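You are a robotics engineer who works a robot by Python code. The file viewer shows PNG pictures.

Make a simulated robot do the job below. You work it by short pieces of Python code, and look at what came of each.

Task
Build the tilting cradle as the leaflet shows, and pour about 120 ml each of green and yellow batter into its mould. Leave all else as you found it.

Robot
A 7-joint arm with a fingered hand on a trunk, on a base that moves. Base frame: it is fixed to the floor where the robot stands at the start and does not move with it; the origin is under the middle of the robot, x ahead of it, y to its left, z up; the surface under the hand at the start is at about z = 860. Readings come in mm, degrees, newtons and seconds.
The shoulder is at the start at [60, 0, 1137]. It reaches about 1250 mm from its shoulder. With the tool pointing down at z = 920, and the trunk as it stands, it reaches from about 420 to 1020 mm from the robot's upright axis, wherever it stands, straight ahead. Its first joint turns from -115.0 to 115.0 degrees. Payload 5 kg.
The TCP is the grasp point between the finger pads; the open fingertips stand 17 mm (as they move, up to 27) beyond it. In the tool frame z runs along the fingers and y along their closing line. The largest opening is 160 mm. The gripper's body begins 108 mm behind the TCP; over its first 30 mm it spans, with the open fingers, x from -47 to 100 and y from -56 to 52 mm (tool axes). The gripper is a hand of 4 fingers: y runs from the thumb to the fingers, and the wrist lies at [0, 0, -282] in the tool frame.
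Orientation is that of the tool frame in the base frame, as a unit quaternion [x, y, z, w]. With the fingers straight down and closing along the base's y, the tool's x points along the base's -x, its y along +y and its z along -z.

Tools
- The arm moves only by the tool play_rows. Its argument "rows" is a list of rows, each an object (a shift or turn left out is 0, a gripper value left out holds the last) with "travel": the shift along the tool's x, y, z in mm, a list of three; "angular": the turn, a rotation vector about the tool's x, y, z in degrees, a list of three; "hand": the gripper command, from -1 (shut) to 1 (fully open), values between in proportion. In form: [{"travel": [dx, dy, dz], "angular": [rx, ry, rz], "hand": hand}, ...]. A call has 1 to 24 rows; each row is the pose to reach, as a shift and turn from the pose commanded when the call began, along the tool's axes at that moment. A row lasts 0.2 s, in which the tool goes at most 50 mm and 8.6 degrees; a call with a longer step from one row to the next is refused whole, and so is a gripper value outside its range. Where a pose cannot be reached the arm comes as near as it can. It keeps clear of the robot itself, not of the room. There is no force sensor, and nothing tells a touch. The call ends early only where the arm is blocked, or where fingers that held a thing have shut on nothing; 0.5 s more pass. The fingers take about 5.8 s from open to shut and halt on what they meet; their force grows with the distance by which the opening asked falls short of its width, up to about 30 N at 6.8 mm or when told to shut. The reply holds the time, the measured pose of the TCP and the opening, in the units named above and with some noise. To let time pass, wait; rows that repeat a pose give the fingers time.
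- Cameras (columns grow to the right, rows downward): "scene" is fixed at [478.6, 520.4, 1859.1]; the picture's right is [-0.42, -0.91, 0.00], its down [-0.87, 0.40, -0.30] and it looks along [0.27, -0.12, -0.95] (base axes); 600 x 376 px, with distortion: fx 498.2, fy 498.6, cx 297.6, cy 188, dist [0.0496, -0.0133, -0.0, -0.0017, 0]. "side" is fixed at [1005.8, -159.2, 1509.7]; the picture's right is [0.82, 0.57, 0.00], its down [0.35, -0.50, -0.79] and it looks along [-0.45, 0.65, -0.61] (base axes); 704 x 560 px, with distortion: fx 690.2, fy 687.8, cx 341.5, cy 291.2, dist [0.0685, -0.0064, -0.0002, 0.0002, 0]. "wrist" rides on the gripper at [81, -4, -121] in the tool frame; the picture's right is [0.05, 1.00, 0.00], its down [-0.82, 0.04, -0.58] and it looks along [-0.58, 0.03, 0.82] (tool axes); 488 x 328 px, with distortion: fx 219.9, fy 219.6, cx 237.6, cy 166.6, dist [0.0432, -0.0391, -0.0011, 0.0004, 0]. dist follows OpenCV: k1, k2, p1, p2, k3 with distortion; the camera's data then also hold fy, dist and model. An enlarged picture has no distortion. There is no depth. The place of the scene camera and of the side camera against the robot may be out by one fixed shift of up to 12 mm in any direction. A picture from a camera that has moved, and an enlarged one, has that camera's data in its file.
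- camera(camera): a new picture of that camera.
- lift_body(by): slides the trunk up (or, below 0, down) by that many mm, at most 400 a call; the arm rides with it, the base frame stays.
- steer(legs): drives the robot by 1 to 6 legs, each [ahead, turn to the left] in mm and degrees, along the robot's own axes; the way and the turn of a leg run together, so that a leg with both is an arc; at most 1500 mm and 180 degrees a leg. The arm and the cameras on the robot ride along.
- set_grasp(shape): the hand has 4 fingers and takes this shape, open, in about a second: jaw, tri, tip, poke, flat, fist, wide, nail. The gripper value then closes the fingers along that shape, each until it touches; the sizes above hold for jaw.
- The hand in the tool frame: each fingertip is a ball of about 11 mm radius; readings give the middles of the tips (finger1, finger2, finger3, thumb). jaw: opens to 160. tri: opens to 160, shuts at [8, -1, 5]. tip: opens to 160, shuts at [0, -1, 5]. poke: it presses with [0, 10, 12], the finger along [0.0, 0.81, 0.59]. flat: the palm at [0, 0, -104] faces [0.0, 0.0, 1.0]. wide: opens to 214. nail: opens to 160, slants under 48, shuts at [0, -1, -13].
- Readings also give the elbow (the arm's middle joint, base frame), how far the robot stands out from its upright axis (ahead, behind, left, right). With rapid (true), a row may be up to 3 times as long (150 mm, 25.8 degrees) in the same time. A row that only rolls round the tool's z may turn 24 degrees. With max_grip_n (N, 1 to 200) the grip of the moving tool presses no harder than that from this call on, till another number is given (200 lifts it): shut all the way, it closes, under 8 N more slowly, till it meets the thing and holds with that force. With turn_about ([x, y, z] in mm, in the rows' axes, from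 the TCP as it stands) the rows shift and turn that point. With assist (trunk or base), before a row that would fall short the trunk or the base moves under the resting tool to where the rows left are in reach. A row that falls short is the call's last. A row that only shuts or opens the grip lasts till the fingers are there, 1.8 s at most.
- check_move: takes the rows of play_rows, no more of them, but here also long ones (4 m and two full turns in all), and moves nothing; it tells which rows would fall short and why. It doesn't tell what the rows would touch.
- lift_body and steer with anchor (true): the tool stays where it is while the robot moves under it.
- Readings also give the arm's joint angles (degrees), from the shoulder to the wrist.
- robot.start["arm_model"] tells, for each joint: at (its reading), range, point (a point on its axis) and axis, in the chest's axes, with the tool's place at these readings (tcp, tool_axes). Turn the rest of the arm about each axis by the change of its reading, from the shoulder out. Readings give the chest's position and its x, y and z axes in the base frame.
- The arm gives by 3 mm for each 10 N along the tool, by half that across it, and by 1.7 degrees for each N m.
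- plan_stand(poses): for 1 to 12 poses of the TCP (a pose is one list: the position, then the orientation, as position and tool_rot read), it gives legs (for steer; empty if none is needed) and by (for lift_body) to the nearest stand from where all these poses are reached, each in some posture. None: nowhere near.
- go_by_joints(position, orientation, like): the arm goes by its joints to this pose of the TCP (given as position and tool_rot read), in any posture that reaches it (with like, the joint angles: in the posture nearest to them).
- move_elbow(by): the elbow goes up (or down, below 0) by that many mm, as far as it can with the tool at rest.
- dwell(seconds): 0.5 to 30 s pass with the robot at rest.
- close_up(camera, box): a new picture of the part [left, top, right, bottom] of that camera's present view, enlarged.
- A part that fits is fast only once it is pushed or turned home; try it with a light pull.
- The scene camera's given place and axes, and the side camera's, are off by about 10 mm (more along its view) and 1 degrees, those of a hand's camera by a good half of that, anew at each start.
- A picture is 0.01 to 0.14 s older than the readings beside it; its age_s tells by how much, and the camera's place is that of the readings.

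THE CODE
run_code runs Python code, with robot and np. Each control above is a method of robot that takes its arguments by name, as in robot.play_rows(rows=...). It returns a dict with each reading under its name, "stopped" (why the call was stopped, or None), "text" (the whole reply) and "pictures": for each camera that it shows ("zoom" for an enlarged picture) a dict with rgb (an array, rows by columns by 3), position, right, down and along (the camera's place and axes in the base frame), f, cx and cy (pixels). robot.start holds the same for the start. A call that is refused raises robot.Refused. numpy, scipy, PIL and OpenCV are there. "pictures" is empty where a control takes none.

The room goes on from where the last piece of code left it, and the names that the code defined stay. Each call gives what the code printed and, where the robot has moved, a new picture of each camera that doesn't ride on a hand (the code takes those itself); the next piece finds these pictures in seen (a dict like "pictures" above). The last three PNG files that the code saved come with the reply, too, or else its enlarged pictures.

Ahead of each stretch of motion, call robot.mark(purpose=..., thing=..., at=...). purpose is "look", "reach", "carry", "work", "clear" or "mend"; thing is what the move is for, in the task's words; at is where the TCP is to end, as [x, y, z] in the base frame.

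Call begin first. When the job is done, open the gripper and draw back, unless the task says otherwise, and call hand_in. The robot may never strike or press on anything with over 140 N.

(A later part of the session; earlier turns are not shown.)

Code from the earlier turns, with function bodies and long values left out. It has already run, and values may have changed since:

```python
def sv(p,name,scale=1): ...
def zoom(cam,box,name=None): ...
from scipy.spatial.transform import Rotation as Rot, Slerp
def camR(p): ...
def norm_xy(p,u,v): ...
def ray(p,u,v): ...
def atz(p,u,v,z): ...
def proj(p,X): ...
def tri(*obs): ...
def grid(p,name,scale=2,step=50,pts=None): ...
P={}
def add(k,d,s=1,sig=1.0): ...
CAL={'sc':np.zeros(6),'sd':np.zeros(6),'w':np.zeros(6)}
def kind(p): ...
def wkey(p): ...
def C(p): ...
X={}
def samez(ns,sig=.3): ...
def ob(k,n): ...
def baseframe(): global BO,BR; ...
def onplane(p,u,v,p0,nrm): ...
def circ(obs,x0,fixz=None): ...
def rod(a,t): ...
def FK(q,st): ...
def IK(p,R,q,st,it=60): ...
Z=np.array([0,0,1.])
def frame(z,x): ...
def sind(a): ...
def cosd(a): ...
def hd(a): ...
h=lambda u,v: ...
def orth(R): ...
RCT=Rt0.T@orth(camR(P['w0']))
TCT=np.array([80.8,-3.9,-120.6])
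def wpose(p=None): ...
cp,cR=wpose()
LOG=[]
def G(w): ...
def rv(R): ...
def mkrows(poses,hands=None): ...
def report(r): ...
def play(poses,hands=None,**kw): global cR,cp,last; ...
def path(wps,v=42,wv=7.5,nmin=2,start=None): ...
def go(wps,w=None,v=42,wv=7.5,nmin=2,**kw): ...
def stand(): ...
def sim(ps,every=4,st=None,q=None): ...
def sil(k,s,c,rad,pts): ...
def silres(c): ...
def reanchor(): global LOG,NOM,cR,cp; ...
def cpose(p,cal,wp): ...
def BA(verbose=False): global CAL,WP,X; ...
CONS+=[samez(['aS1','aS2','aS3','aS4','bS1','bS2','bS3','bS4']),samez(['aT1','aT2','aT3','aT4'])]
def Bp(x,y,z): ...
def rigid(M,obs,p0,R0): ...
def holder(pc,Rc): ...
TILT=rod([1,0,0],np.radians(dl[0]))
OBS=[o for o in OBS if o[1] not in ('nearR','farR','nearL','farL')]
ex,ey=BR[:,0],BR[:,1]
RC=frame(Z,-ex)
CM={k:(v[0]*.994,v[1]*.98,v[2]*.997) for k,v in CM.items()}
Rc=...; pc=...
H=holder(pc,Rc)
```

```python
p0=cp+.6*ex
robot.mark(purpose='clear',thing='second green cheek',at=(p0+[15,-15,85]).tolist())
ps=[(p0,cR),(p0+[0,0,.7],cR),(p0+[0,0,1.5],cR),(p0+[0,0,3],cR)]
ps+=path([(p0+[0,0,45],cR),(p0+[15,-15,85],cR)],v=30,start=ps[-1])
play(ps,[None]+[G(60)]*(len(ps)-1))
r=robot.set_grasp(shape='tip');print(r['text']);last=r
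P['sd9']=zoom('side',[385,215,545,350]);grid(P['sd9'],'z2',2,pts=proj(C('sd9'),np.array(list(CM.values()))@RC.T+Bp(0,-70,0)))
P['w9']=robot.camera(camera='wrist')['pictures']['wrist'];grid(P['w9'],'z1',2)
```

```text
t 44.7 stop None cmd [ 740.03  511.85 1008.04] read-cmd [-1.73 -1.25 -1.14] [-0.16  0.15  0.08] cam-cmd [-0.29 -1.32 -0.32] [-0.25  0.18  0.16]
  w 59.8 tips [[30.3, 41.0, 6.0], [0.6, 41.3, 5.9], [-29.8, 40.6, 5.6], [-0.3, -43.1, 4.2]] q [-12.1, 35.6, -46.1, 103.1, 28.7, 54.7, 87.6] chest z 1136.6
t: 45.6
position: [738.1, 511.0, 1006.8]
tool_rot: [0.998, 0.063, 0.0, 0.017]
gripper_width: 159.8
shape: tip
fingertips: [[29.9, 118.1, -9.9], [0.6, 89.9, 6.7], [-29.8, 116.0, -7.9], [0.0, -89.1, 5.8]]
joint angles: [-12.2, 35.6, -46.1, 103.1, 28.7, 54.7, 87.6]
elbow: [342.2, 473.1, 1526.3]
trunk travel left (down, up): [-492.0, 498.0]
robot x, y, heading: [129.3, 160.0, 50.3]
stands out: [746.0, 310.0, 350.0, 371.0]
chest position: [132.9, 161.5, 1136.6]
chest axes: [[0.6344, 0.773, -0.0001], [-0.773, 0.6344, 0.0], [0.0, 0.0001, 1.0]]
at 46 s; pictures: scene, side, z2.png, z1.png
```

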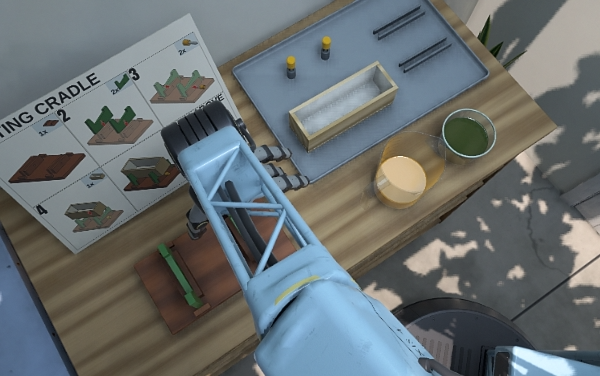

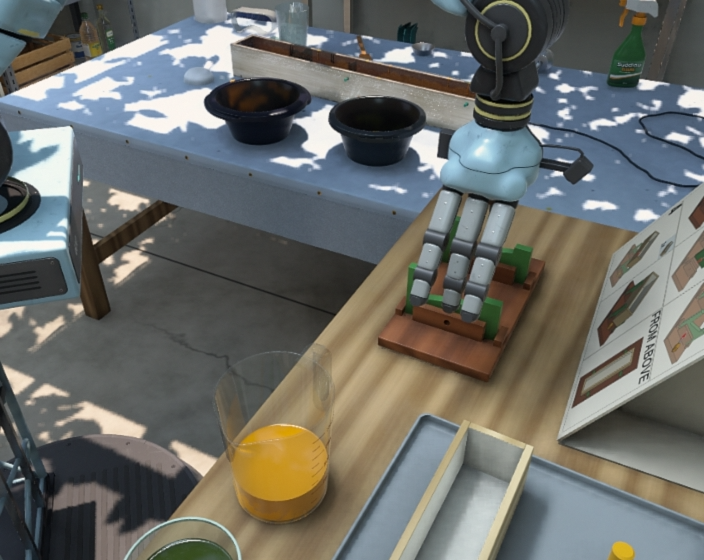

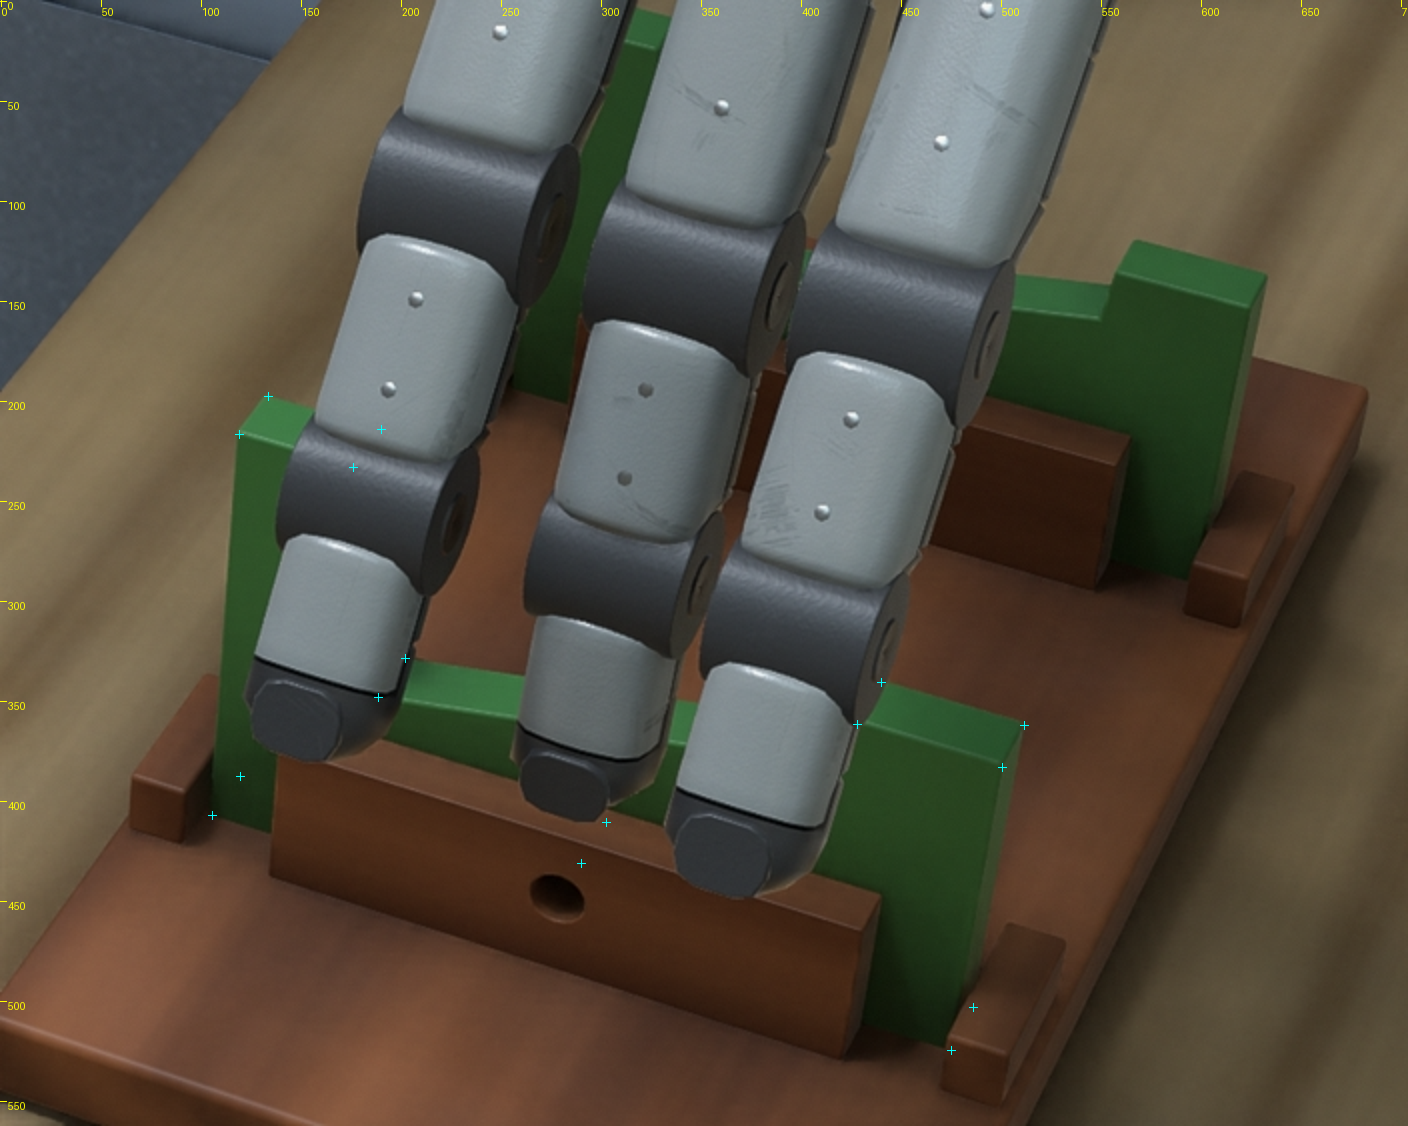

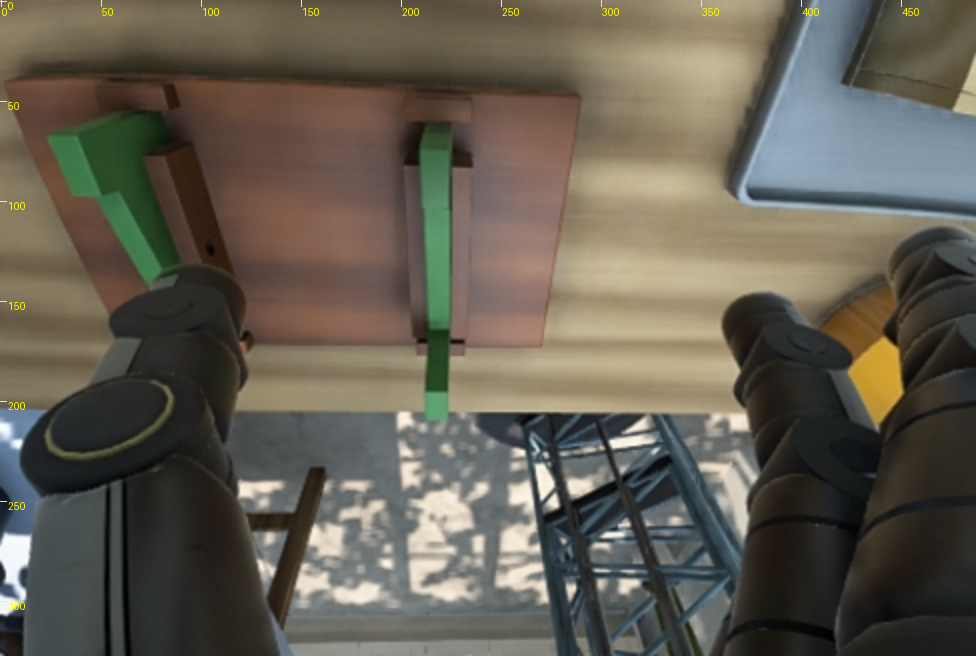

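```python
P['w9a']=zoom('wrist',[150,35,300,215])
al=53
dT=np.array([-sind(al),0,cosd(al)]);uT=np.array([-cosd(al),0,-sind(al)])
def pinpose(top,az):
    R=frame(sind(al)*hd(az)-cosd(al)*Z,Z)@TILT
    return top-8*Z-1.3*hd(az)-R@np.array([0,-.5,5]),R
gR,RgR=pinpose(X['pinR'],0);print(gR)
pre=gR+[-22,0,25]
ps=path([([850,370,1035],Slerp([0,1],Rot.from_matrix([cR,RgR]))(.45).as_matrix()),(gR+[-55,20,70],RgR),(pre,RgR)],nmin=22)
print(len(ps),robot.check_move(rows=mkrows(ps))['text'])
q=sim(ps)
def inspose(sgn):
    d=-sgn*ey;return frame(cosd(al)*d-sind(al)*Z,-Z)@TILT
print(robot.check_move(rows=mkrows(ps[3::4]+[(gR,RgR),(gR+[0,0,80],RgR),(Bp(0,-150,140),inspose(-1)),(Bp(0,-150,20),inspose(-1)),(Bp(0,-100,20),inspose(-1))]))['text'])
```

```text
[1009.99  192.12  922.71]
22 every row is in reach
fingertips at the last pose, as now bent (base frame): [[993.0, 75.0, 980.0], [990.0, 102.0, 945.0], [959.0, 76.0, 931.0], [996.0, 281.0, 941.0]]
0 [ 745.  505. 1011.] [ -3.  31. -34. 103.  19.  51.  95.] 0.0
4 [ 796.  443. 1029.] [ 19.  24. -10. 108.  -3.  38. 109.] 0.0
8 [ 848.  373. 1035.] [ 29.  22.  -6. 112. -14.  24. 115.] 0.0
12 [ 893.  300. 1027.] [ 30.  24. -13. 117. -27.   6. 125.] 0.0
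16 [ 938.  229. 1004.] [ 26.  31. -26. 119. -16. -16. 116.] 0.0
20 [984. 194. 954.] [ 41.  37. -11. 115.  -3. -25.  99.] 0.0
21 [988. 192. 948.] [ 43.  38.  -9. 115.  -2. -25.  96.] 0.0
every row is in reach
fingertips at the last pose, as now bent (base frame): [[599.0, 446.0, 892.0], [622.0, 485.0, 895.0], [594.0, 495.0, 926.0], [798.0, 513.0, 889.0]]
at 46 s; pictures: scene, side, 108_zoom.png
```

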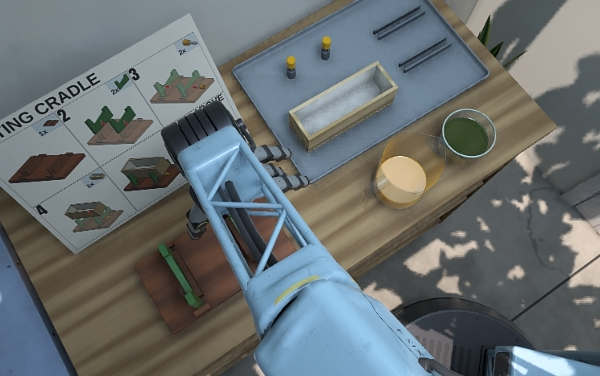

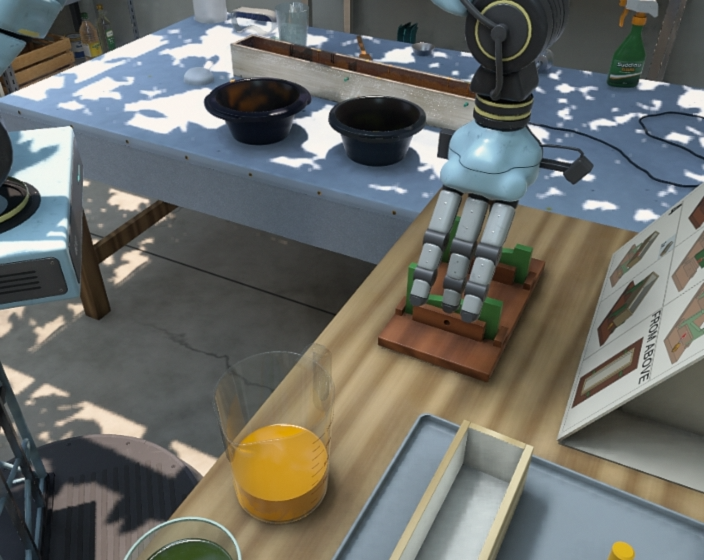

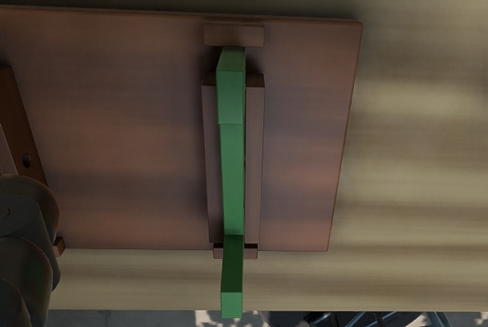

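```python
robot.mark(purpose='reach',thing='first pin',at=gR.tolist())
play(ps,[G(40)]*len(ps))
P['w10']=robot.camera(camera='wrist')['pictures']['wrist'];grid(P['w10'],'z1',2,pts=proj(C('w10'),[X[n] for n in ['pinL','pinR','sokL','sokR','mFL','mFR','mNL','mNR']]))
P['w10a']=zoom('wrist',[100,90,290,218]);grid(P['w10a'],'z2',3,pts=proj(C('w10a'),[X[n] for n in ['pinL','pinR']]))
```

```text
t 50.8 stop None cmd [987.99 192.12 947.71] read-cmd [ 1.71  1.18 -1.71] [-0.15 -0.02  0.13] cam-cmd [ 2.38  1.41 -1.49] [-0.21  0.    0.19]
  w 39.8 tips [[29.7, 125.3, -14.9], [-0.3, 29.9, 5.7], [-29.6, 125.3, -14.9], [-0.1, -31.5, 4.3]] q [60.6, 38.6, 12.0, 114.3, 15.2, -26.7, 69.9] chest z 1137.2
at 51 s; pictures: scene, side, z1.png, z2.png
```

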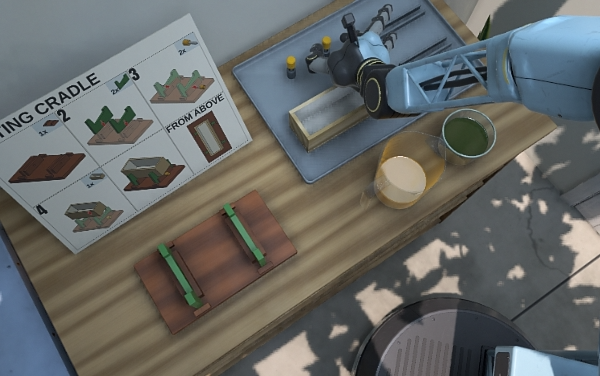

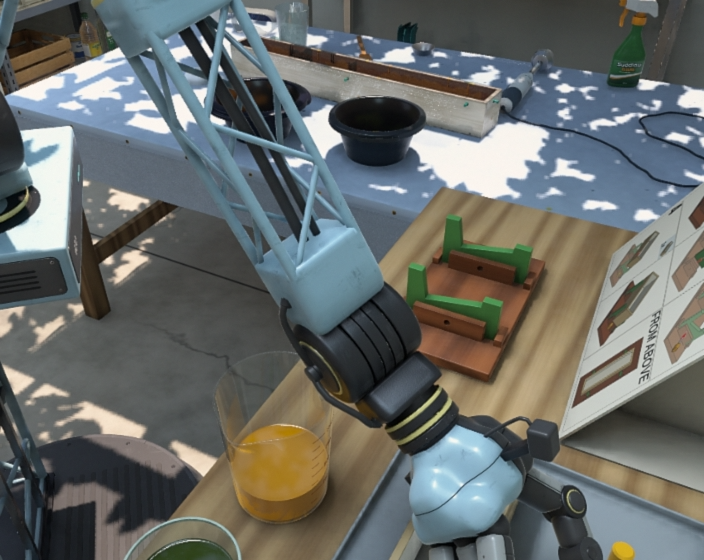

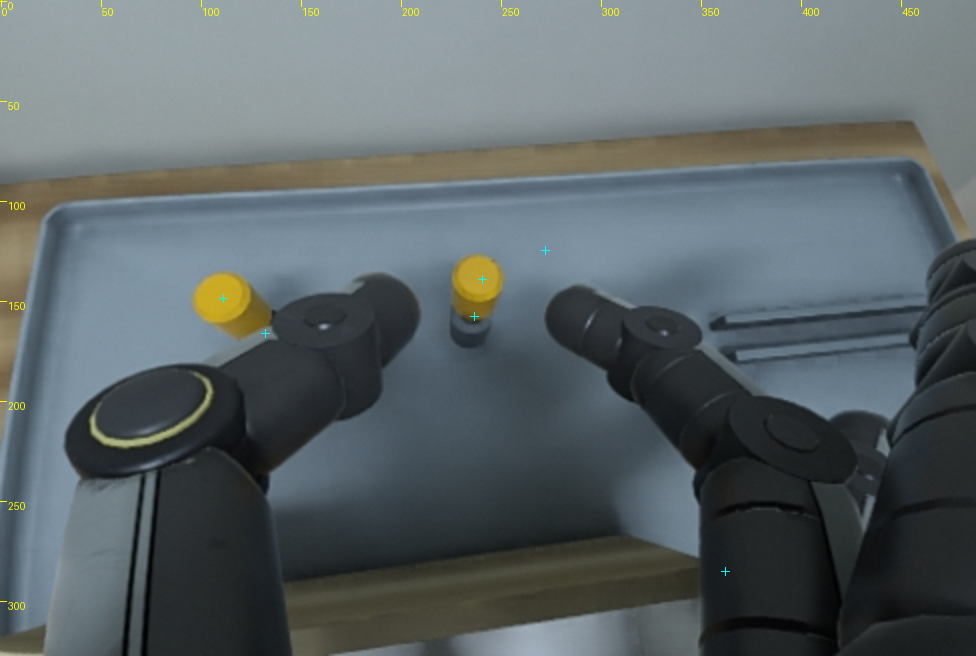

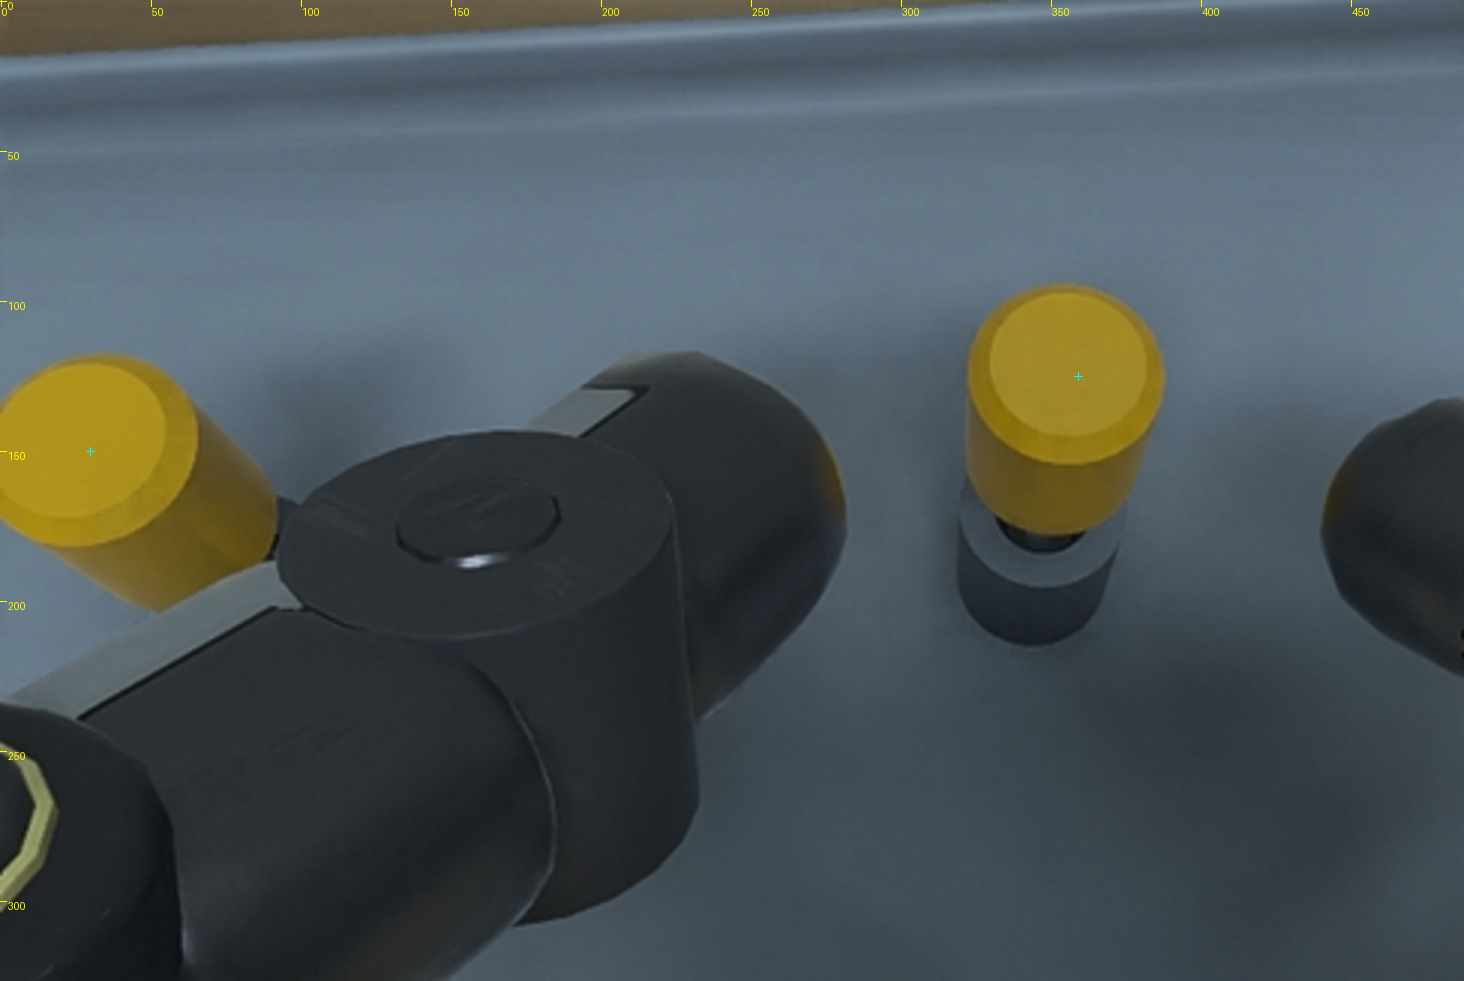

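```python
add('w10a',{'pinR':(1067,364),'pinL':(78,440),'sokR':(1043,516)},3)
sil('w10a',3,[0,-31.7,4.3],13,[(846,515),(795,403),(810,605)]);sil('w10a',3,[0,30,5.9],11,[(1321,530),(1365,435),(1360,610)])
BA();baseframe();ex,ey=BR[:,0],BR[:,1];RC=frame(Z,-ex)
def toolof(p):
    c=C(p);cw=CAL['w'];Rct=RCT@Rot.from_rotvec(np.radians(cw[3:])).as_matrix();R=camR(c)@Rct.T
    return c['position']-R@(TCT+RCT@cw[:3]),R
tp,tR=toolof('w10a');print(tp-cp,rv(tR@cR.T),X['pinR'],X['sokR'],X['pinL'],silres(CAL['w']))
c=C('w10a');print('head dia',np.linalg.norm(atz(c,968/3,373/3,X['pinR'][2]-2)-atz(c,1165/3,377/3,X['pinR'][2]-2)))
P['sc10']=zoom('scene',[125,185,305,335]);grid(P['sc10'],'z1',2,pts=proj(C('sc10'),np.r_[np.array(list(CM.values()))@RC.T+Bp(0,-70,0),np.array(list(CM.values()))@RC.T+Bp(0,70,0)]))
```

```text
anchor [ 0.13  0.09 -0.25 -0.02  0.01  0.03]
rms 0.33 {'sc': array([-1.55,  6.37,  7.8 ,  0.57,  0.34,  1.33]), 'sd': array([ 0.63,  3.47, 11.55, -0.14, -0.42, -0.18]), 'w': array([-2.11, -0.78,  8.95,  0.24, -0.14,  0.09])}
[[ 0.    0.17  0.02 -0.05 -0.01  0.01]
 [ 0.32 -0.26 -0.21  0.02  0.01  0.02]
 [ 0.35 -0.04 -0.23  0.01  0.04 -0.01]
 [ 0.04  0.1  -0.05 -0.    0.    0.01]
 [-0.18 -0.12 -0.02  0.04 -0.   -0.  ]
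 [ 0.16  0.04  0.23  0.01  0.02 -0.01]]
base [698.13 594.17 905.33] 7.648179085353383
[ 1.19  0.49 -1.02] [-0.13 -0.02  0.08] [1015.37  192.55  927.81] [1014.2   192.66  890.17] [1005.51  282.06  927.84] [-0.74 -0.35 -1.09 -0.68 -0.45 -0.85 -0.16 -0.08 -0.65 -0.79 -0.95 -0.18 -0.02 -0.23 -0.15 -0.11  0.06 -0.99 -0.86 -1.32 -0.99 -0.45 -1.77]
head dia 19.10060989431121
at 51 s; pictures: z1.png
```

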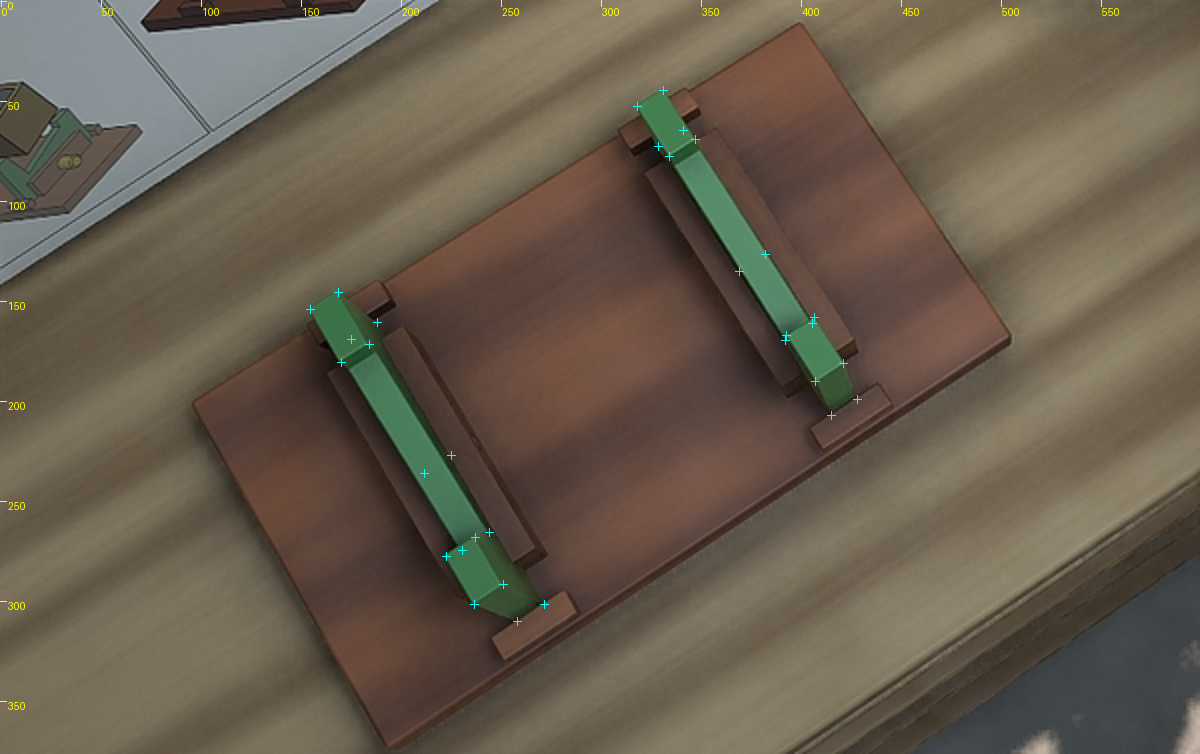

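```python
gR,RgR=pinpose(X['pinR']-[.3,0,0],0);gR=gR-(tp-cp)
ps=path([(gR,RgR)],v=12)
play(ps+[ps[-1]],[G(29)]*len(ps)+[-1],max_grip_n=22)
P['w11']=zoom('wrist',[175,110,300,194]);grid(P['w11'],'z1',2)
assert 13<last['gripper_width']<21
robot.mark(purpose='carry',thing='first pin',at=Bp(0,-150,20).tolist())
go([(gR+[0,0,45],RgR)],v=15)
P['w12']=zoom('wrist',[175,110,300,194]);grid(P['w12'],'z2',2)
P['sc12']=zoom('scene',[290,10,390,73]);grid(P['sc12'],'z3',2)
```

```text
t 53.6 stop None cmd [1008.57  191.79  923.85] read-cmd [-0.87 -0.09 -0.65] [-0.15 -0.02  0.13] cam-cmd [-0.9   0.4  -1.81] [-0.13  0.08  0.17]
  w 14.1 tips [[29.8, 110.3, -4.4], [0.5, 14.2, 6.0], [-30.0, 110.7, -4.3], [0.5, -20.4, 4.4]] q [60.4, 42.2, 11.9, 111.3, 14.8, -27.1, 69.7] chest z 1137.2
t 55.0 stop None cmd [1008.57  191.79  968.85] read-cmd [-0.57  0.81 -2.25] [0.   0.02 0.08] cam-cmd [-1.71 -0.06 -0.99] [-0.04  0.04  0.09]
  w 14.1 tips [[29.5, 95.0, 3.5], [0.5, 14.2, 6.0], [-30.2, 96.2, 3.8], [0.5, -20.4, 4.4]] q [59.7, 37.7, 11.1, 111.6, 16.7, -23.1, 68.8] chest z 1137.2
at 55 s; pictures: scene, side, z1.png, z2.png, z3.png
```

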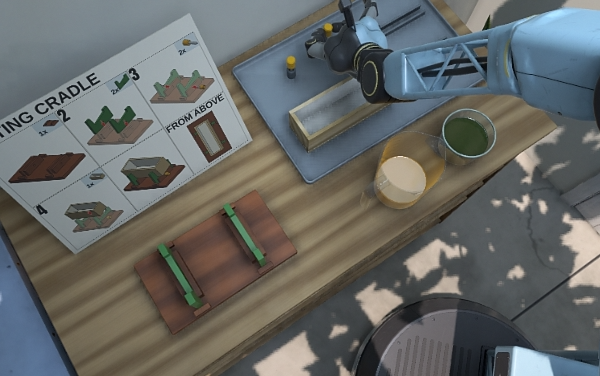

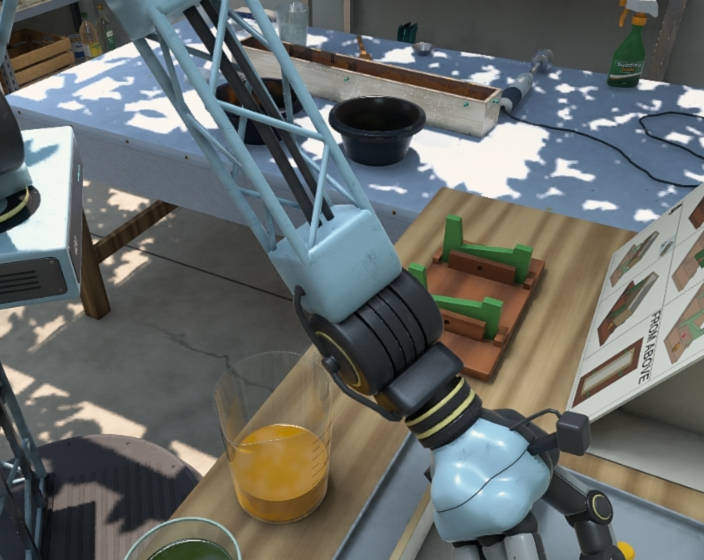

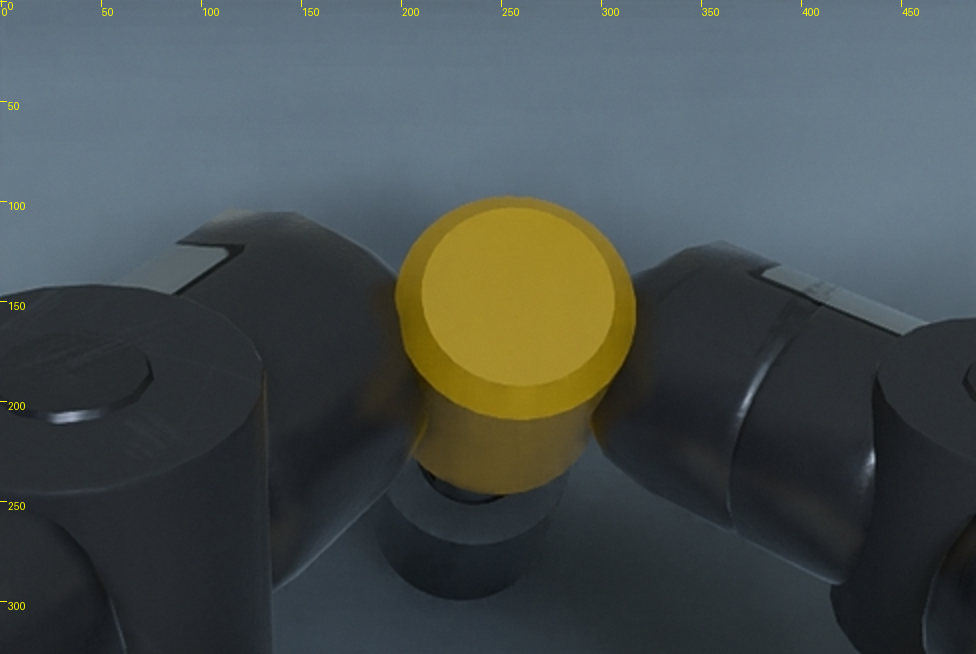

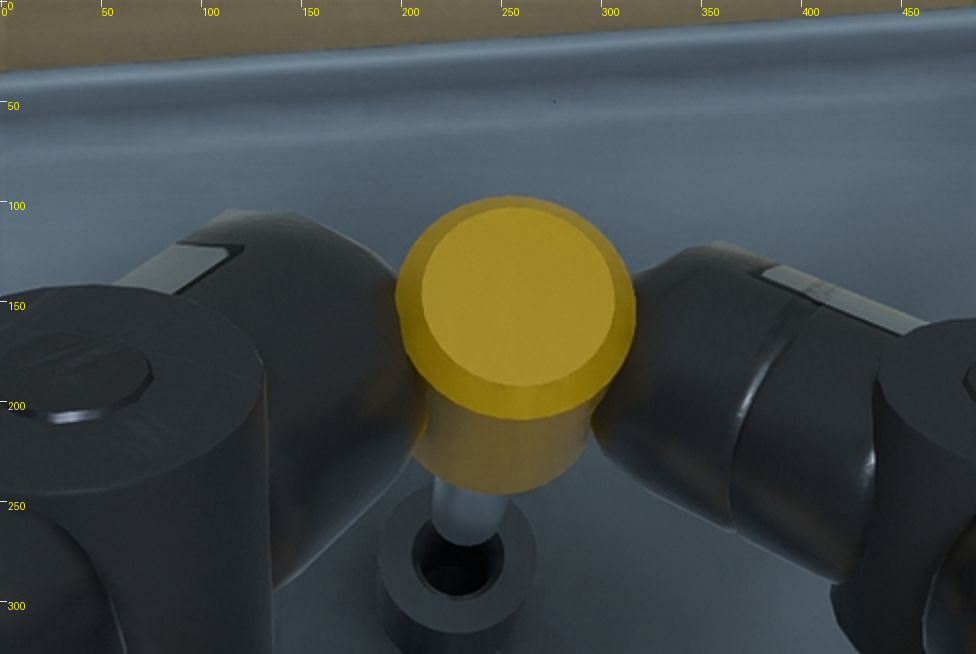

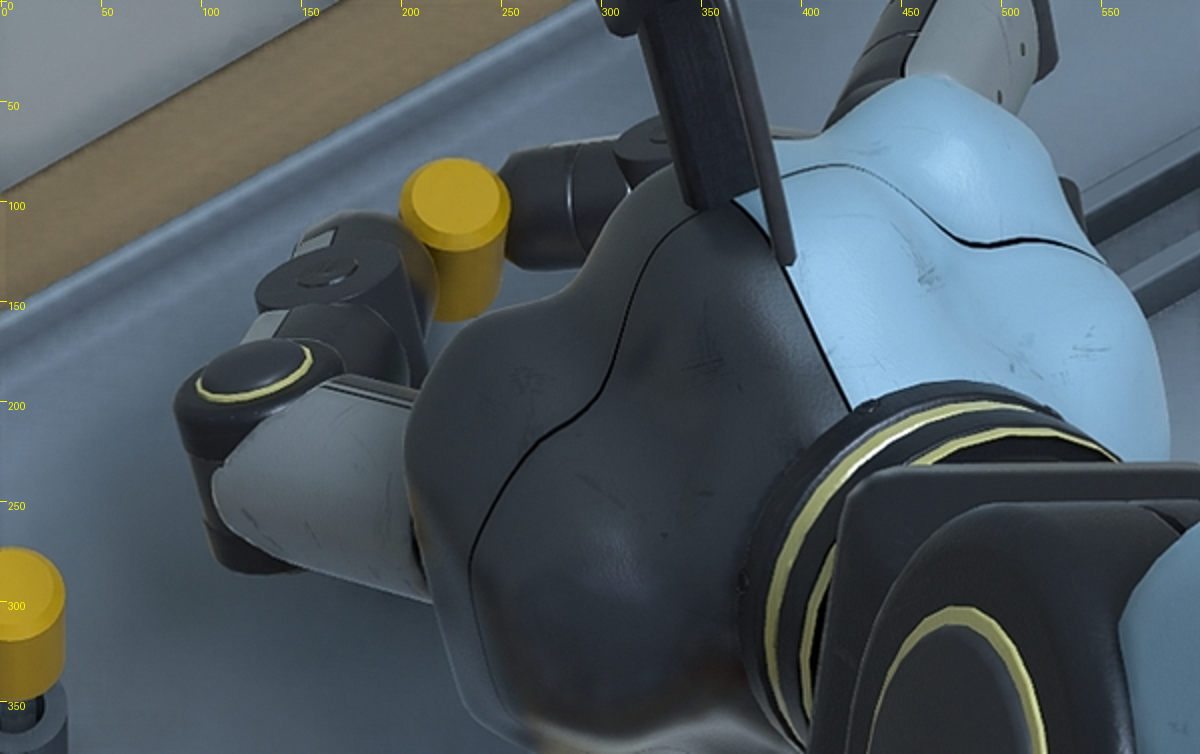

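```python
def handpts(w=18,tipshape=True):
    S=[]
    for x in (-30,0,30):
        y=120 if (tipshape and x) else w/2+11
        for t in np.linspace(0,1,6): S.append((x,35+(y-35)*t+(0 if y>100 else 22*np.sin(np.pi*t)),-104+(110 if y<100 else 100)*t,13))
    for t in np.linspace(0,1,6): S.append((0,-35-(w/2+13-35)*t-22*np.sin(np.pi*t),-104+108*t,15))
    for x in (-22,22):
        for y in (-28,28): S.append((x,y,-132,30))
    S+=[(88,-4,-128,24),(0,0,-180,42),(0,0,-225,48),(0,0,-282,68),(-55,0,-125,22)]
    return np.array(S,float)
def boxd(Pt,c,R,h):
    q=np.abs((Pt-c)@R)-h;return np.linalg.norm(np.maximum(q,0),axis=1)+np.minimum(q.max(1),0)
def cyld(Pt,c,r,zt):
    q=np.c_[np.linalg.norm(Pt[:,:2]-c,axis=1)-r,Pt[:,2]-zt];return np.linalg.norm(np.maximum(q,0),axis=1)+np.minimum(q.max(1),0)
c=C('sc0');l0=atz(c,253,141,864);l1=atz(c,76,253,864);print(l0,l1)
le=(l1-l0)/np.linalg.norm(l1-l0);l2=onplane(c,190,12,l0,le);l2b=tri((c,205,119),(C('sd0'),633,341));print(l2,l2b)
ls=(l2b[0]-l0)-le*((l2b[0]-l0)@le);ls/=np.linalg.norm(ls);l2=onplane(c,190,12,l0,np.cross(ls,le));print(ls,l2)
OB={'jug':lambda Q:cyld(Q,[675,195],61,1006),'handle':lambda Q:boxd(Q,[665,272,945],BR,[12,25,57]),'glass':lambda Q:cyld(Q,[696,35],54,932),
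'mould':lambda Q:boxd(Q,[870,226,900],BR,[38,111,35]),'leaf':lambda Q:boxd(Q,(l1+l2)/2,np.array([ls,le,np.cross(ls,le)]).T,[np.linalg.norm(l2-l0)/2,np.linalg.norm(l1-l0)/2,2]),
'table':lambda Q:boxd(Q,[840,400,832],BR,[292,545,30]),'pinL':lambda Q:cyld(Q,[1005,282],10,928),
'ch1':lambda Q:boxd(Q,Bp(0,-70,40),BR,[65,6,40]),'ch2':lambda Q:boxd(Q,Bp(0,70,40),BR,[65,6,40])}
def clear(ps,S):
    out={}
    for k,f in OB.items():
        d=np.array([f(S[:,:3]@R.T+p)-S[:,3] for p,R in ps]);i,j=np.unravel_index(d.argmin(),d.shape);out[k]=(round(d.min()),int(i),S[j,:3].round().tolist())
    for k,v in out.items():
        if v[0]<70: print('  ',k,v)
def mix(A,B,t): return Slerp([0,1],Rot.from_matrix([A,B]))(t).as_matrix()
R1=inspose(-1);pre1=Bp(0,-86.4-54-14,14.3+5+22)
ps=path([([965,245,1030],mix(cR,R1,.2)),([800,410,1025],mix(cR,R1,.8)),(pre1+[10,-5,45],R1),(pre1,R1)])
S=np.r_[handpts(),[np.r_[dT*50+[0,0,5],5]]]
print(len(ps));clear(ps,S);print(robot.check_move(rows=mkrows(ps[:24]))['text']);q=sim(ps)
```

```text
[898.37 424.89 864.  ] [832.41 837.39 864.  ]
[1047.67  448.76 1127.95] (array([932.46, 500.94, 980.2 ]), [2.3, 2.3])
[0.36 0.06 0.93] [1015.23  453.   1168.89]
19
   jug (40, 18, [88.0, -4.0, -128.0])
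   handle (27, 18, [22.0, 28.0, -132.0])
   mould (40, 0, [-30.0, 86.0, -44.0])
   table (34, 18, [30.0, 120.0, -4.0])
   pinL (56, 0, [0.0, -22.0, 4.0])
   ch1 (20, 18, [-40.0, 0.0, 35.0])
every row is in reach
fingertips at the last pose, as now bent (base frame): [[627.0, 404.0, 901.0], [703.0, 442.0, 915.0], [620.0, 452.0, 937.0], [738.0, 447.0, 915.0]]
0 [1003.  198.  979.] [ 56.  36.   8. 111.  19. -19.  71.] 0.0
4 [ 950.  262. 1030.] [ 22.  31. -30. 107.  35.  16.  89.] 0.0
8 [ 885.  338. 1029.] [ 31.  28. -14. 102.  18.  36. 128.] 0.0
12 [ 812.  403. 1026.] [ 41.  27.  -1. 103.  27.  48. 143.] 0.0
16 [727. 437. 958.] [ 47.  32.   3. 114.  49.  51. 140.] 0.0
18 [719. 441. 919.] [ 46.  35.   2. 115.  52.  48. 136.] 0.0
at 55 s; pictures: scene, side
```

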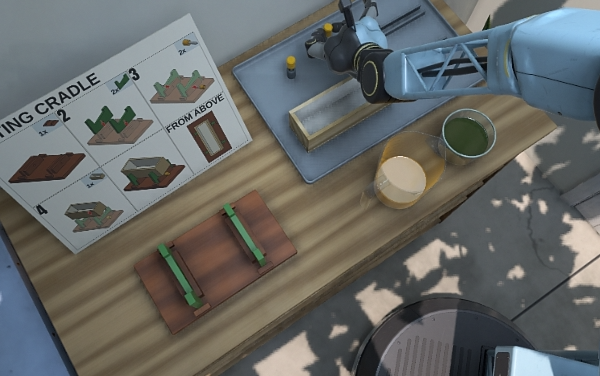

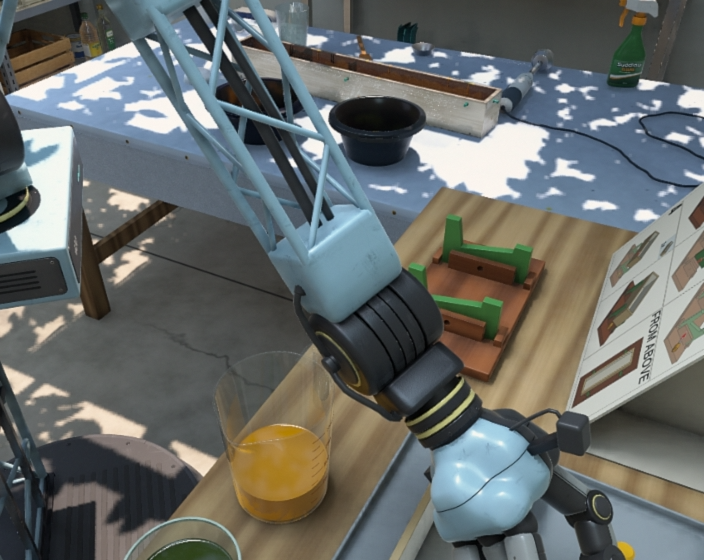

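```python
pre1=Bp(0,-86.4-57-10,14.3+5+18)
ps=path([([965,245,1030],mix(cR,R1,.2)),([800,410,1025],mix(cR,R1,.8)),(pre1+[10,-3,45],R1),(pre1,R1)])
robot.mark(purpose='carry',thing='first pin',at=pre1.tolist())
play(ps)
P['w13']=robot.camera(camera='wrist')['pictures']['wrist'];grid(P['w13'],'z1',2,pts=proj(C('w13'),[X[n] for n in ['w1n','w1f','b1n']]+[Bp(0,-86.3,14.3)]))
P['w13a']=zoom('wrist',[175,120,300,204]);grid(P['w13a'],'z2',2,pts=proj(C('w13a'),[Bp(0,-86.3,14.3)]))
P['sc13']=zoom('scene',[205,175,335,265]);grid(P['sc13'],'z3',2)
```

```text
t 59.6 stop None cmd [718.54 442.14 915.13] read-cmd [-0.84  1.26  0.17] [ 0.02  0.2  -0.03] cam-cmd [-0.58  1.1   1.55] [0.05 0.18 0.05]
  w 14.0 tips [[29.5, 95.0, 3.5], [0.5, 14.2, 6.0], [-29.7, 95.9, 5.5], [0.1, -18.6, 4.7]] q [18.6, 39.6, -31.7, 115.2, 68.7, 63.4, 125.0] chest z 1137.0
at 60 s; pictures: scene, side, z1.png, z2.png, z3.png
```

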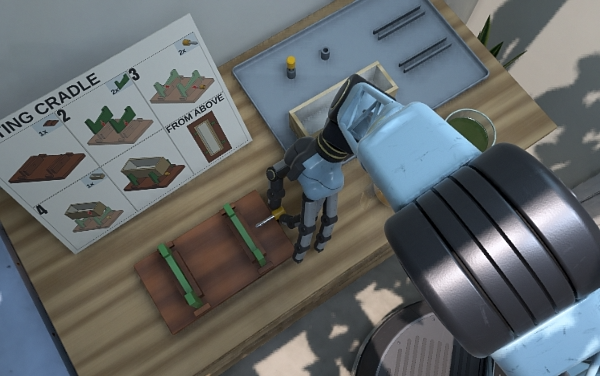

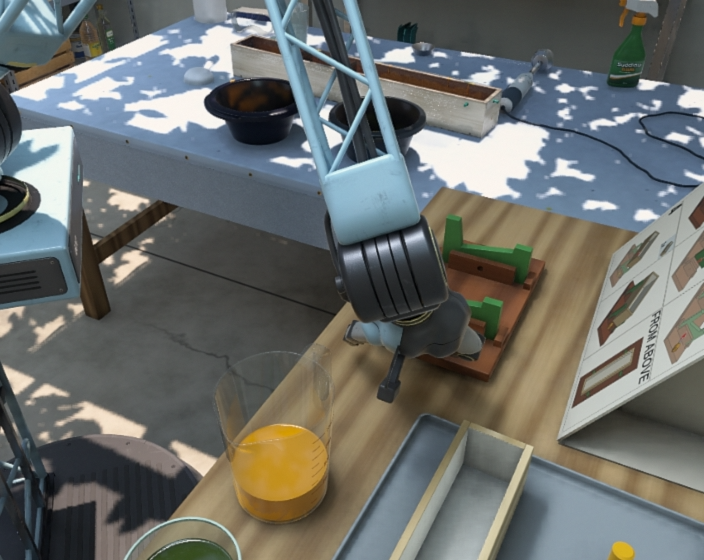

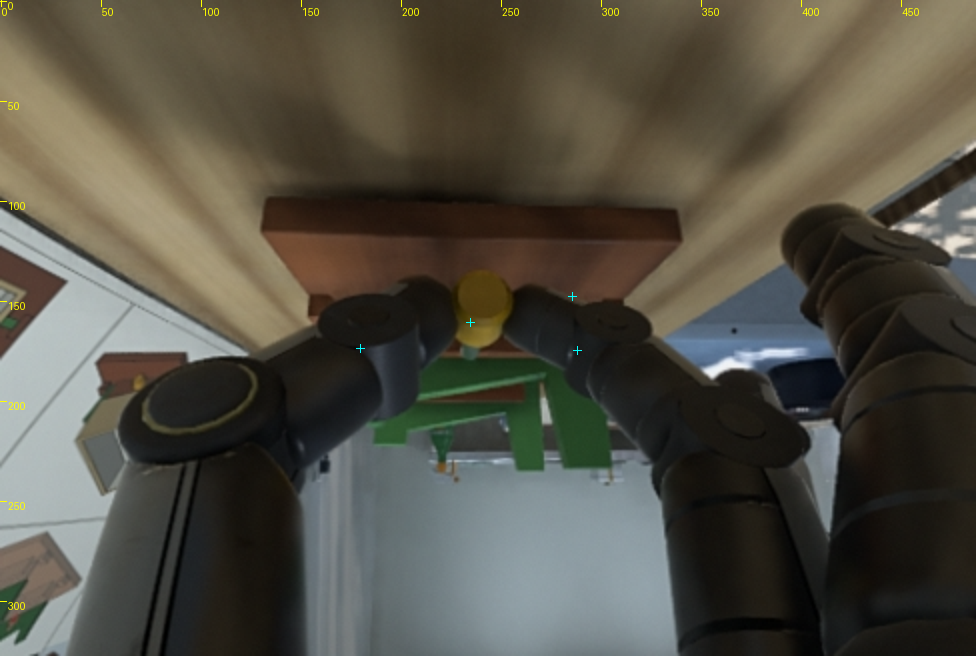

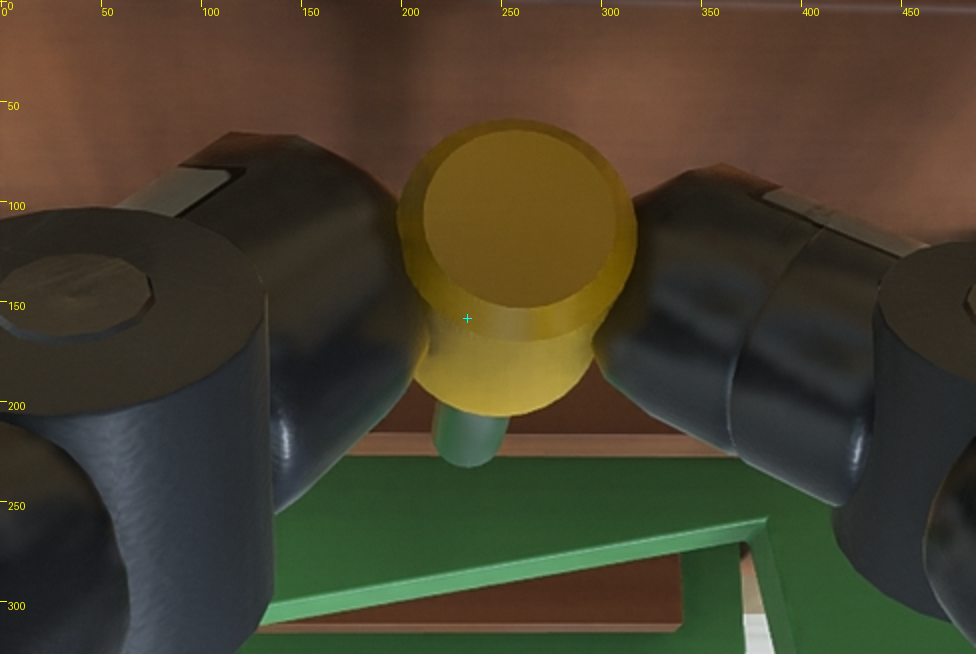

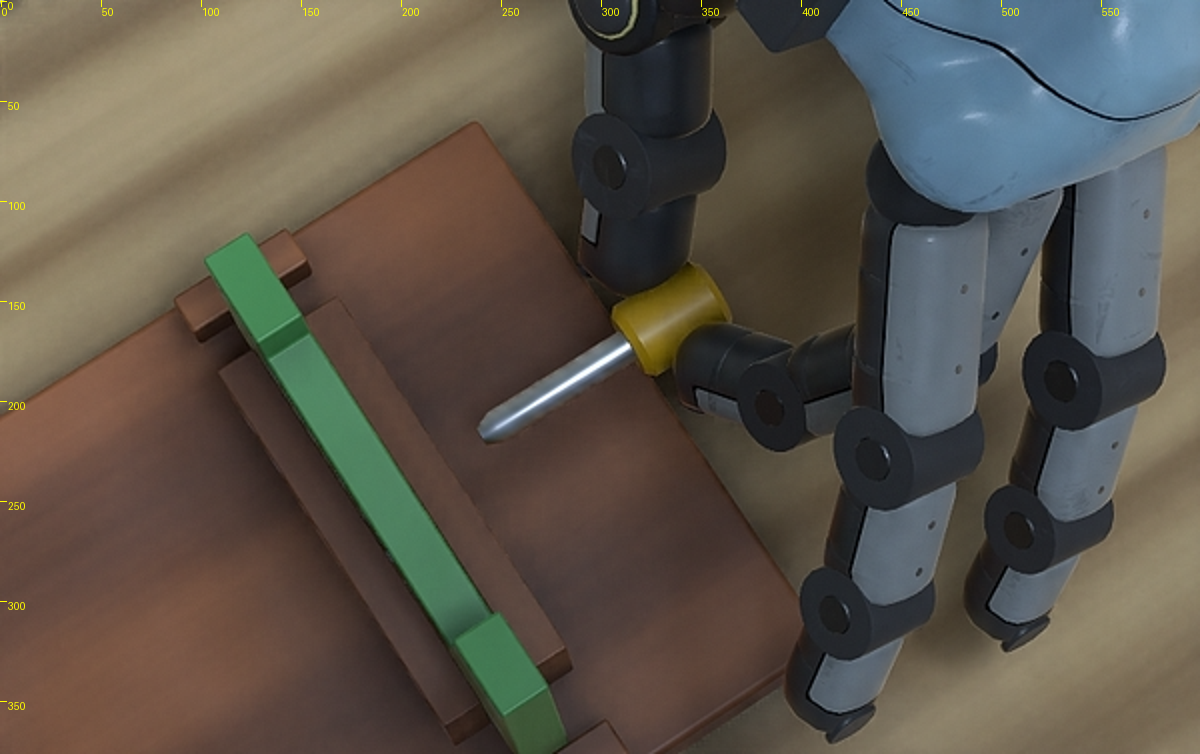

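```python
P['w13b']=zoom('wrist',[180,165,315,255]);grid(P['w13b'],'z1',2,pts=proj(C('w13b'),np.r_[np.array([CM[k] for k in ['T1','T4','V','S1','S4']])@RC.T+Bp(0,-70,0),np.array([CM[k] for k in ['T1','T4','V','S1','S4']])@RC.T+Bp(0,70,0),[X['t5n']]]))
P['sc13b']=zoom('scene',[215,195,315,258]);grid(P['sc13b'],'z2',2,pts=proj(C('sc13b'),[Bp(0,-86.3,27.5),X['w1n'],X['w1f']]))
P['w13c']=zoom('wrist',[120,85,355,200]);grid(P['w13c'],'z3',3,pts=proj(C('w13c'),[Bp(x,-140,z) for x in(-77,77) for z in (0,-15)]))
```

```text
at 60 s; pictures: z1.png, z2.png, z3.png
```

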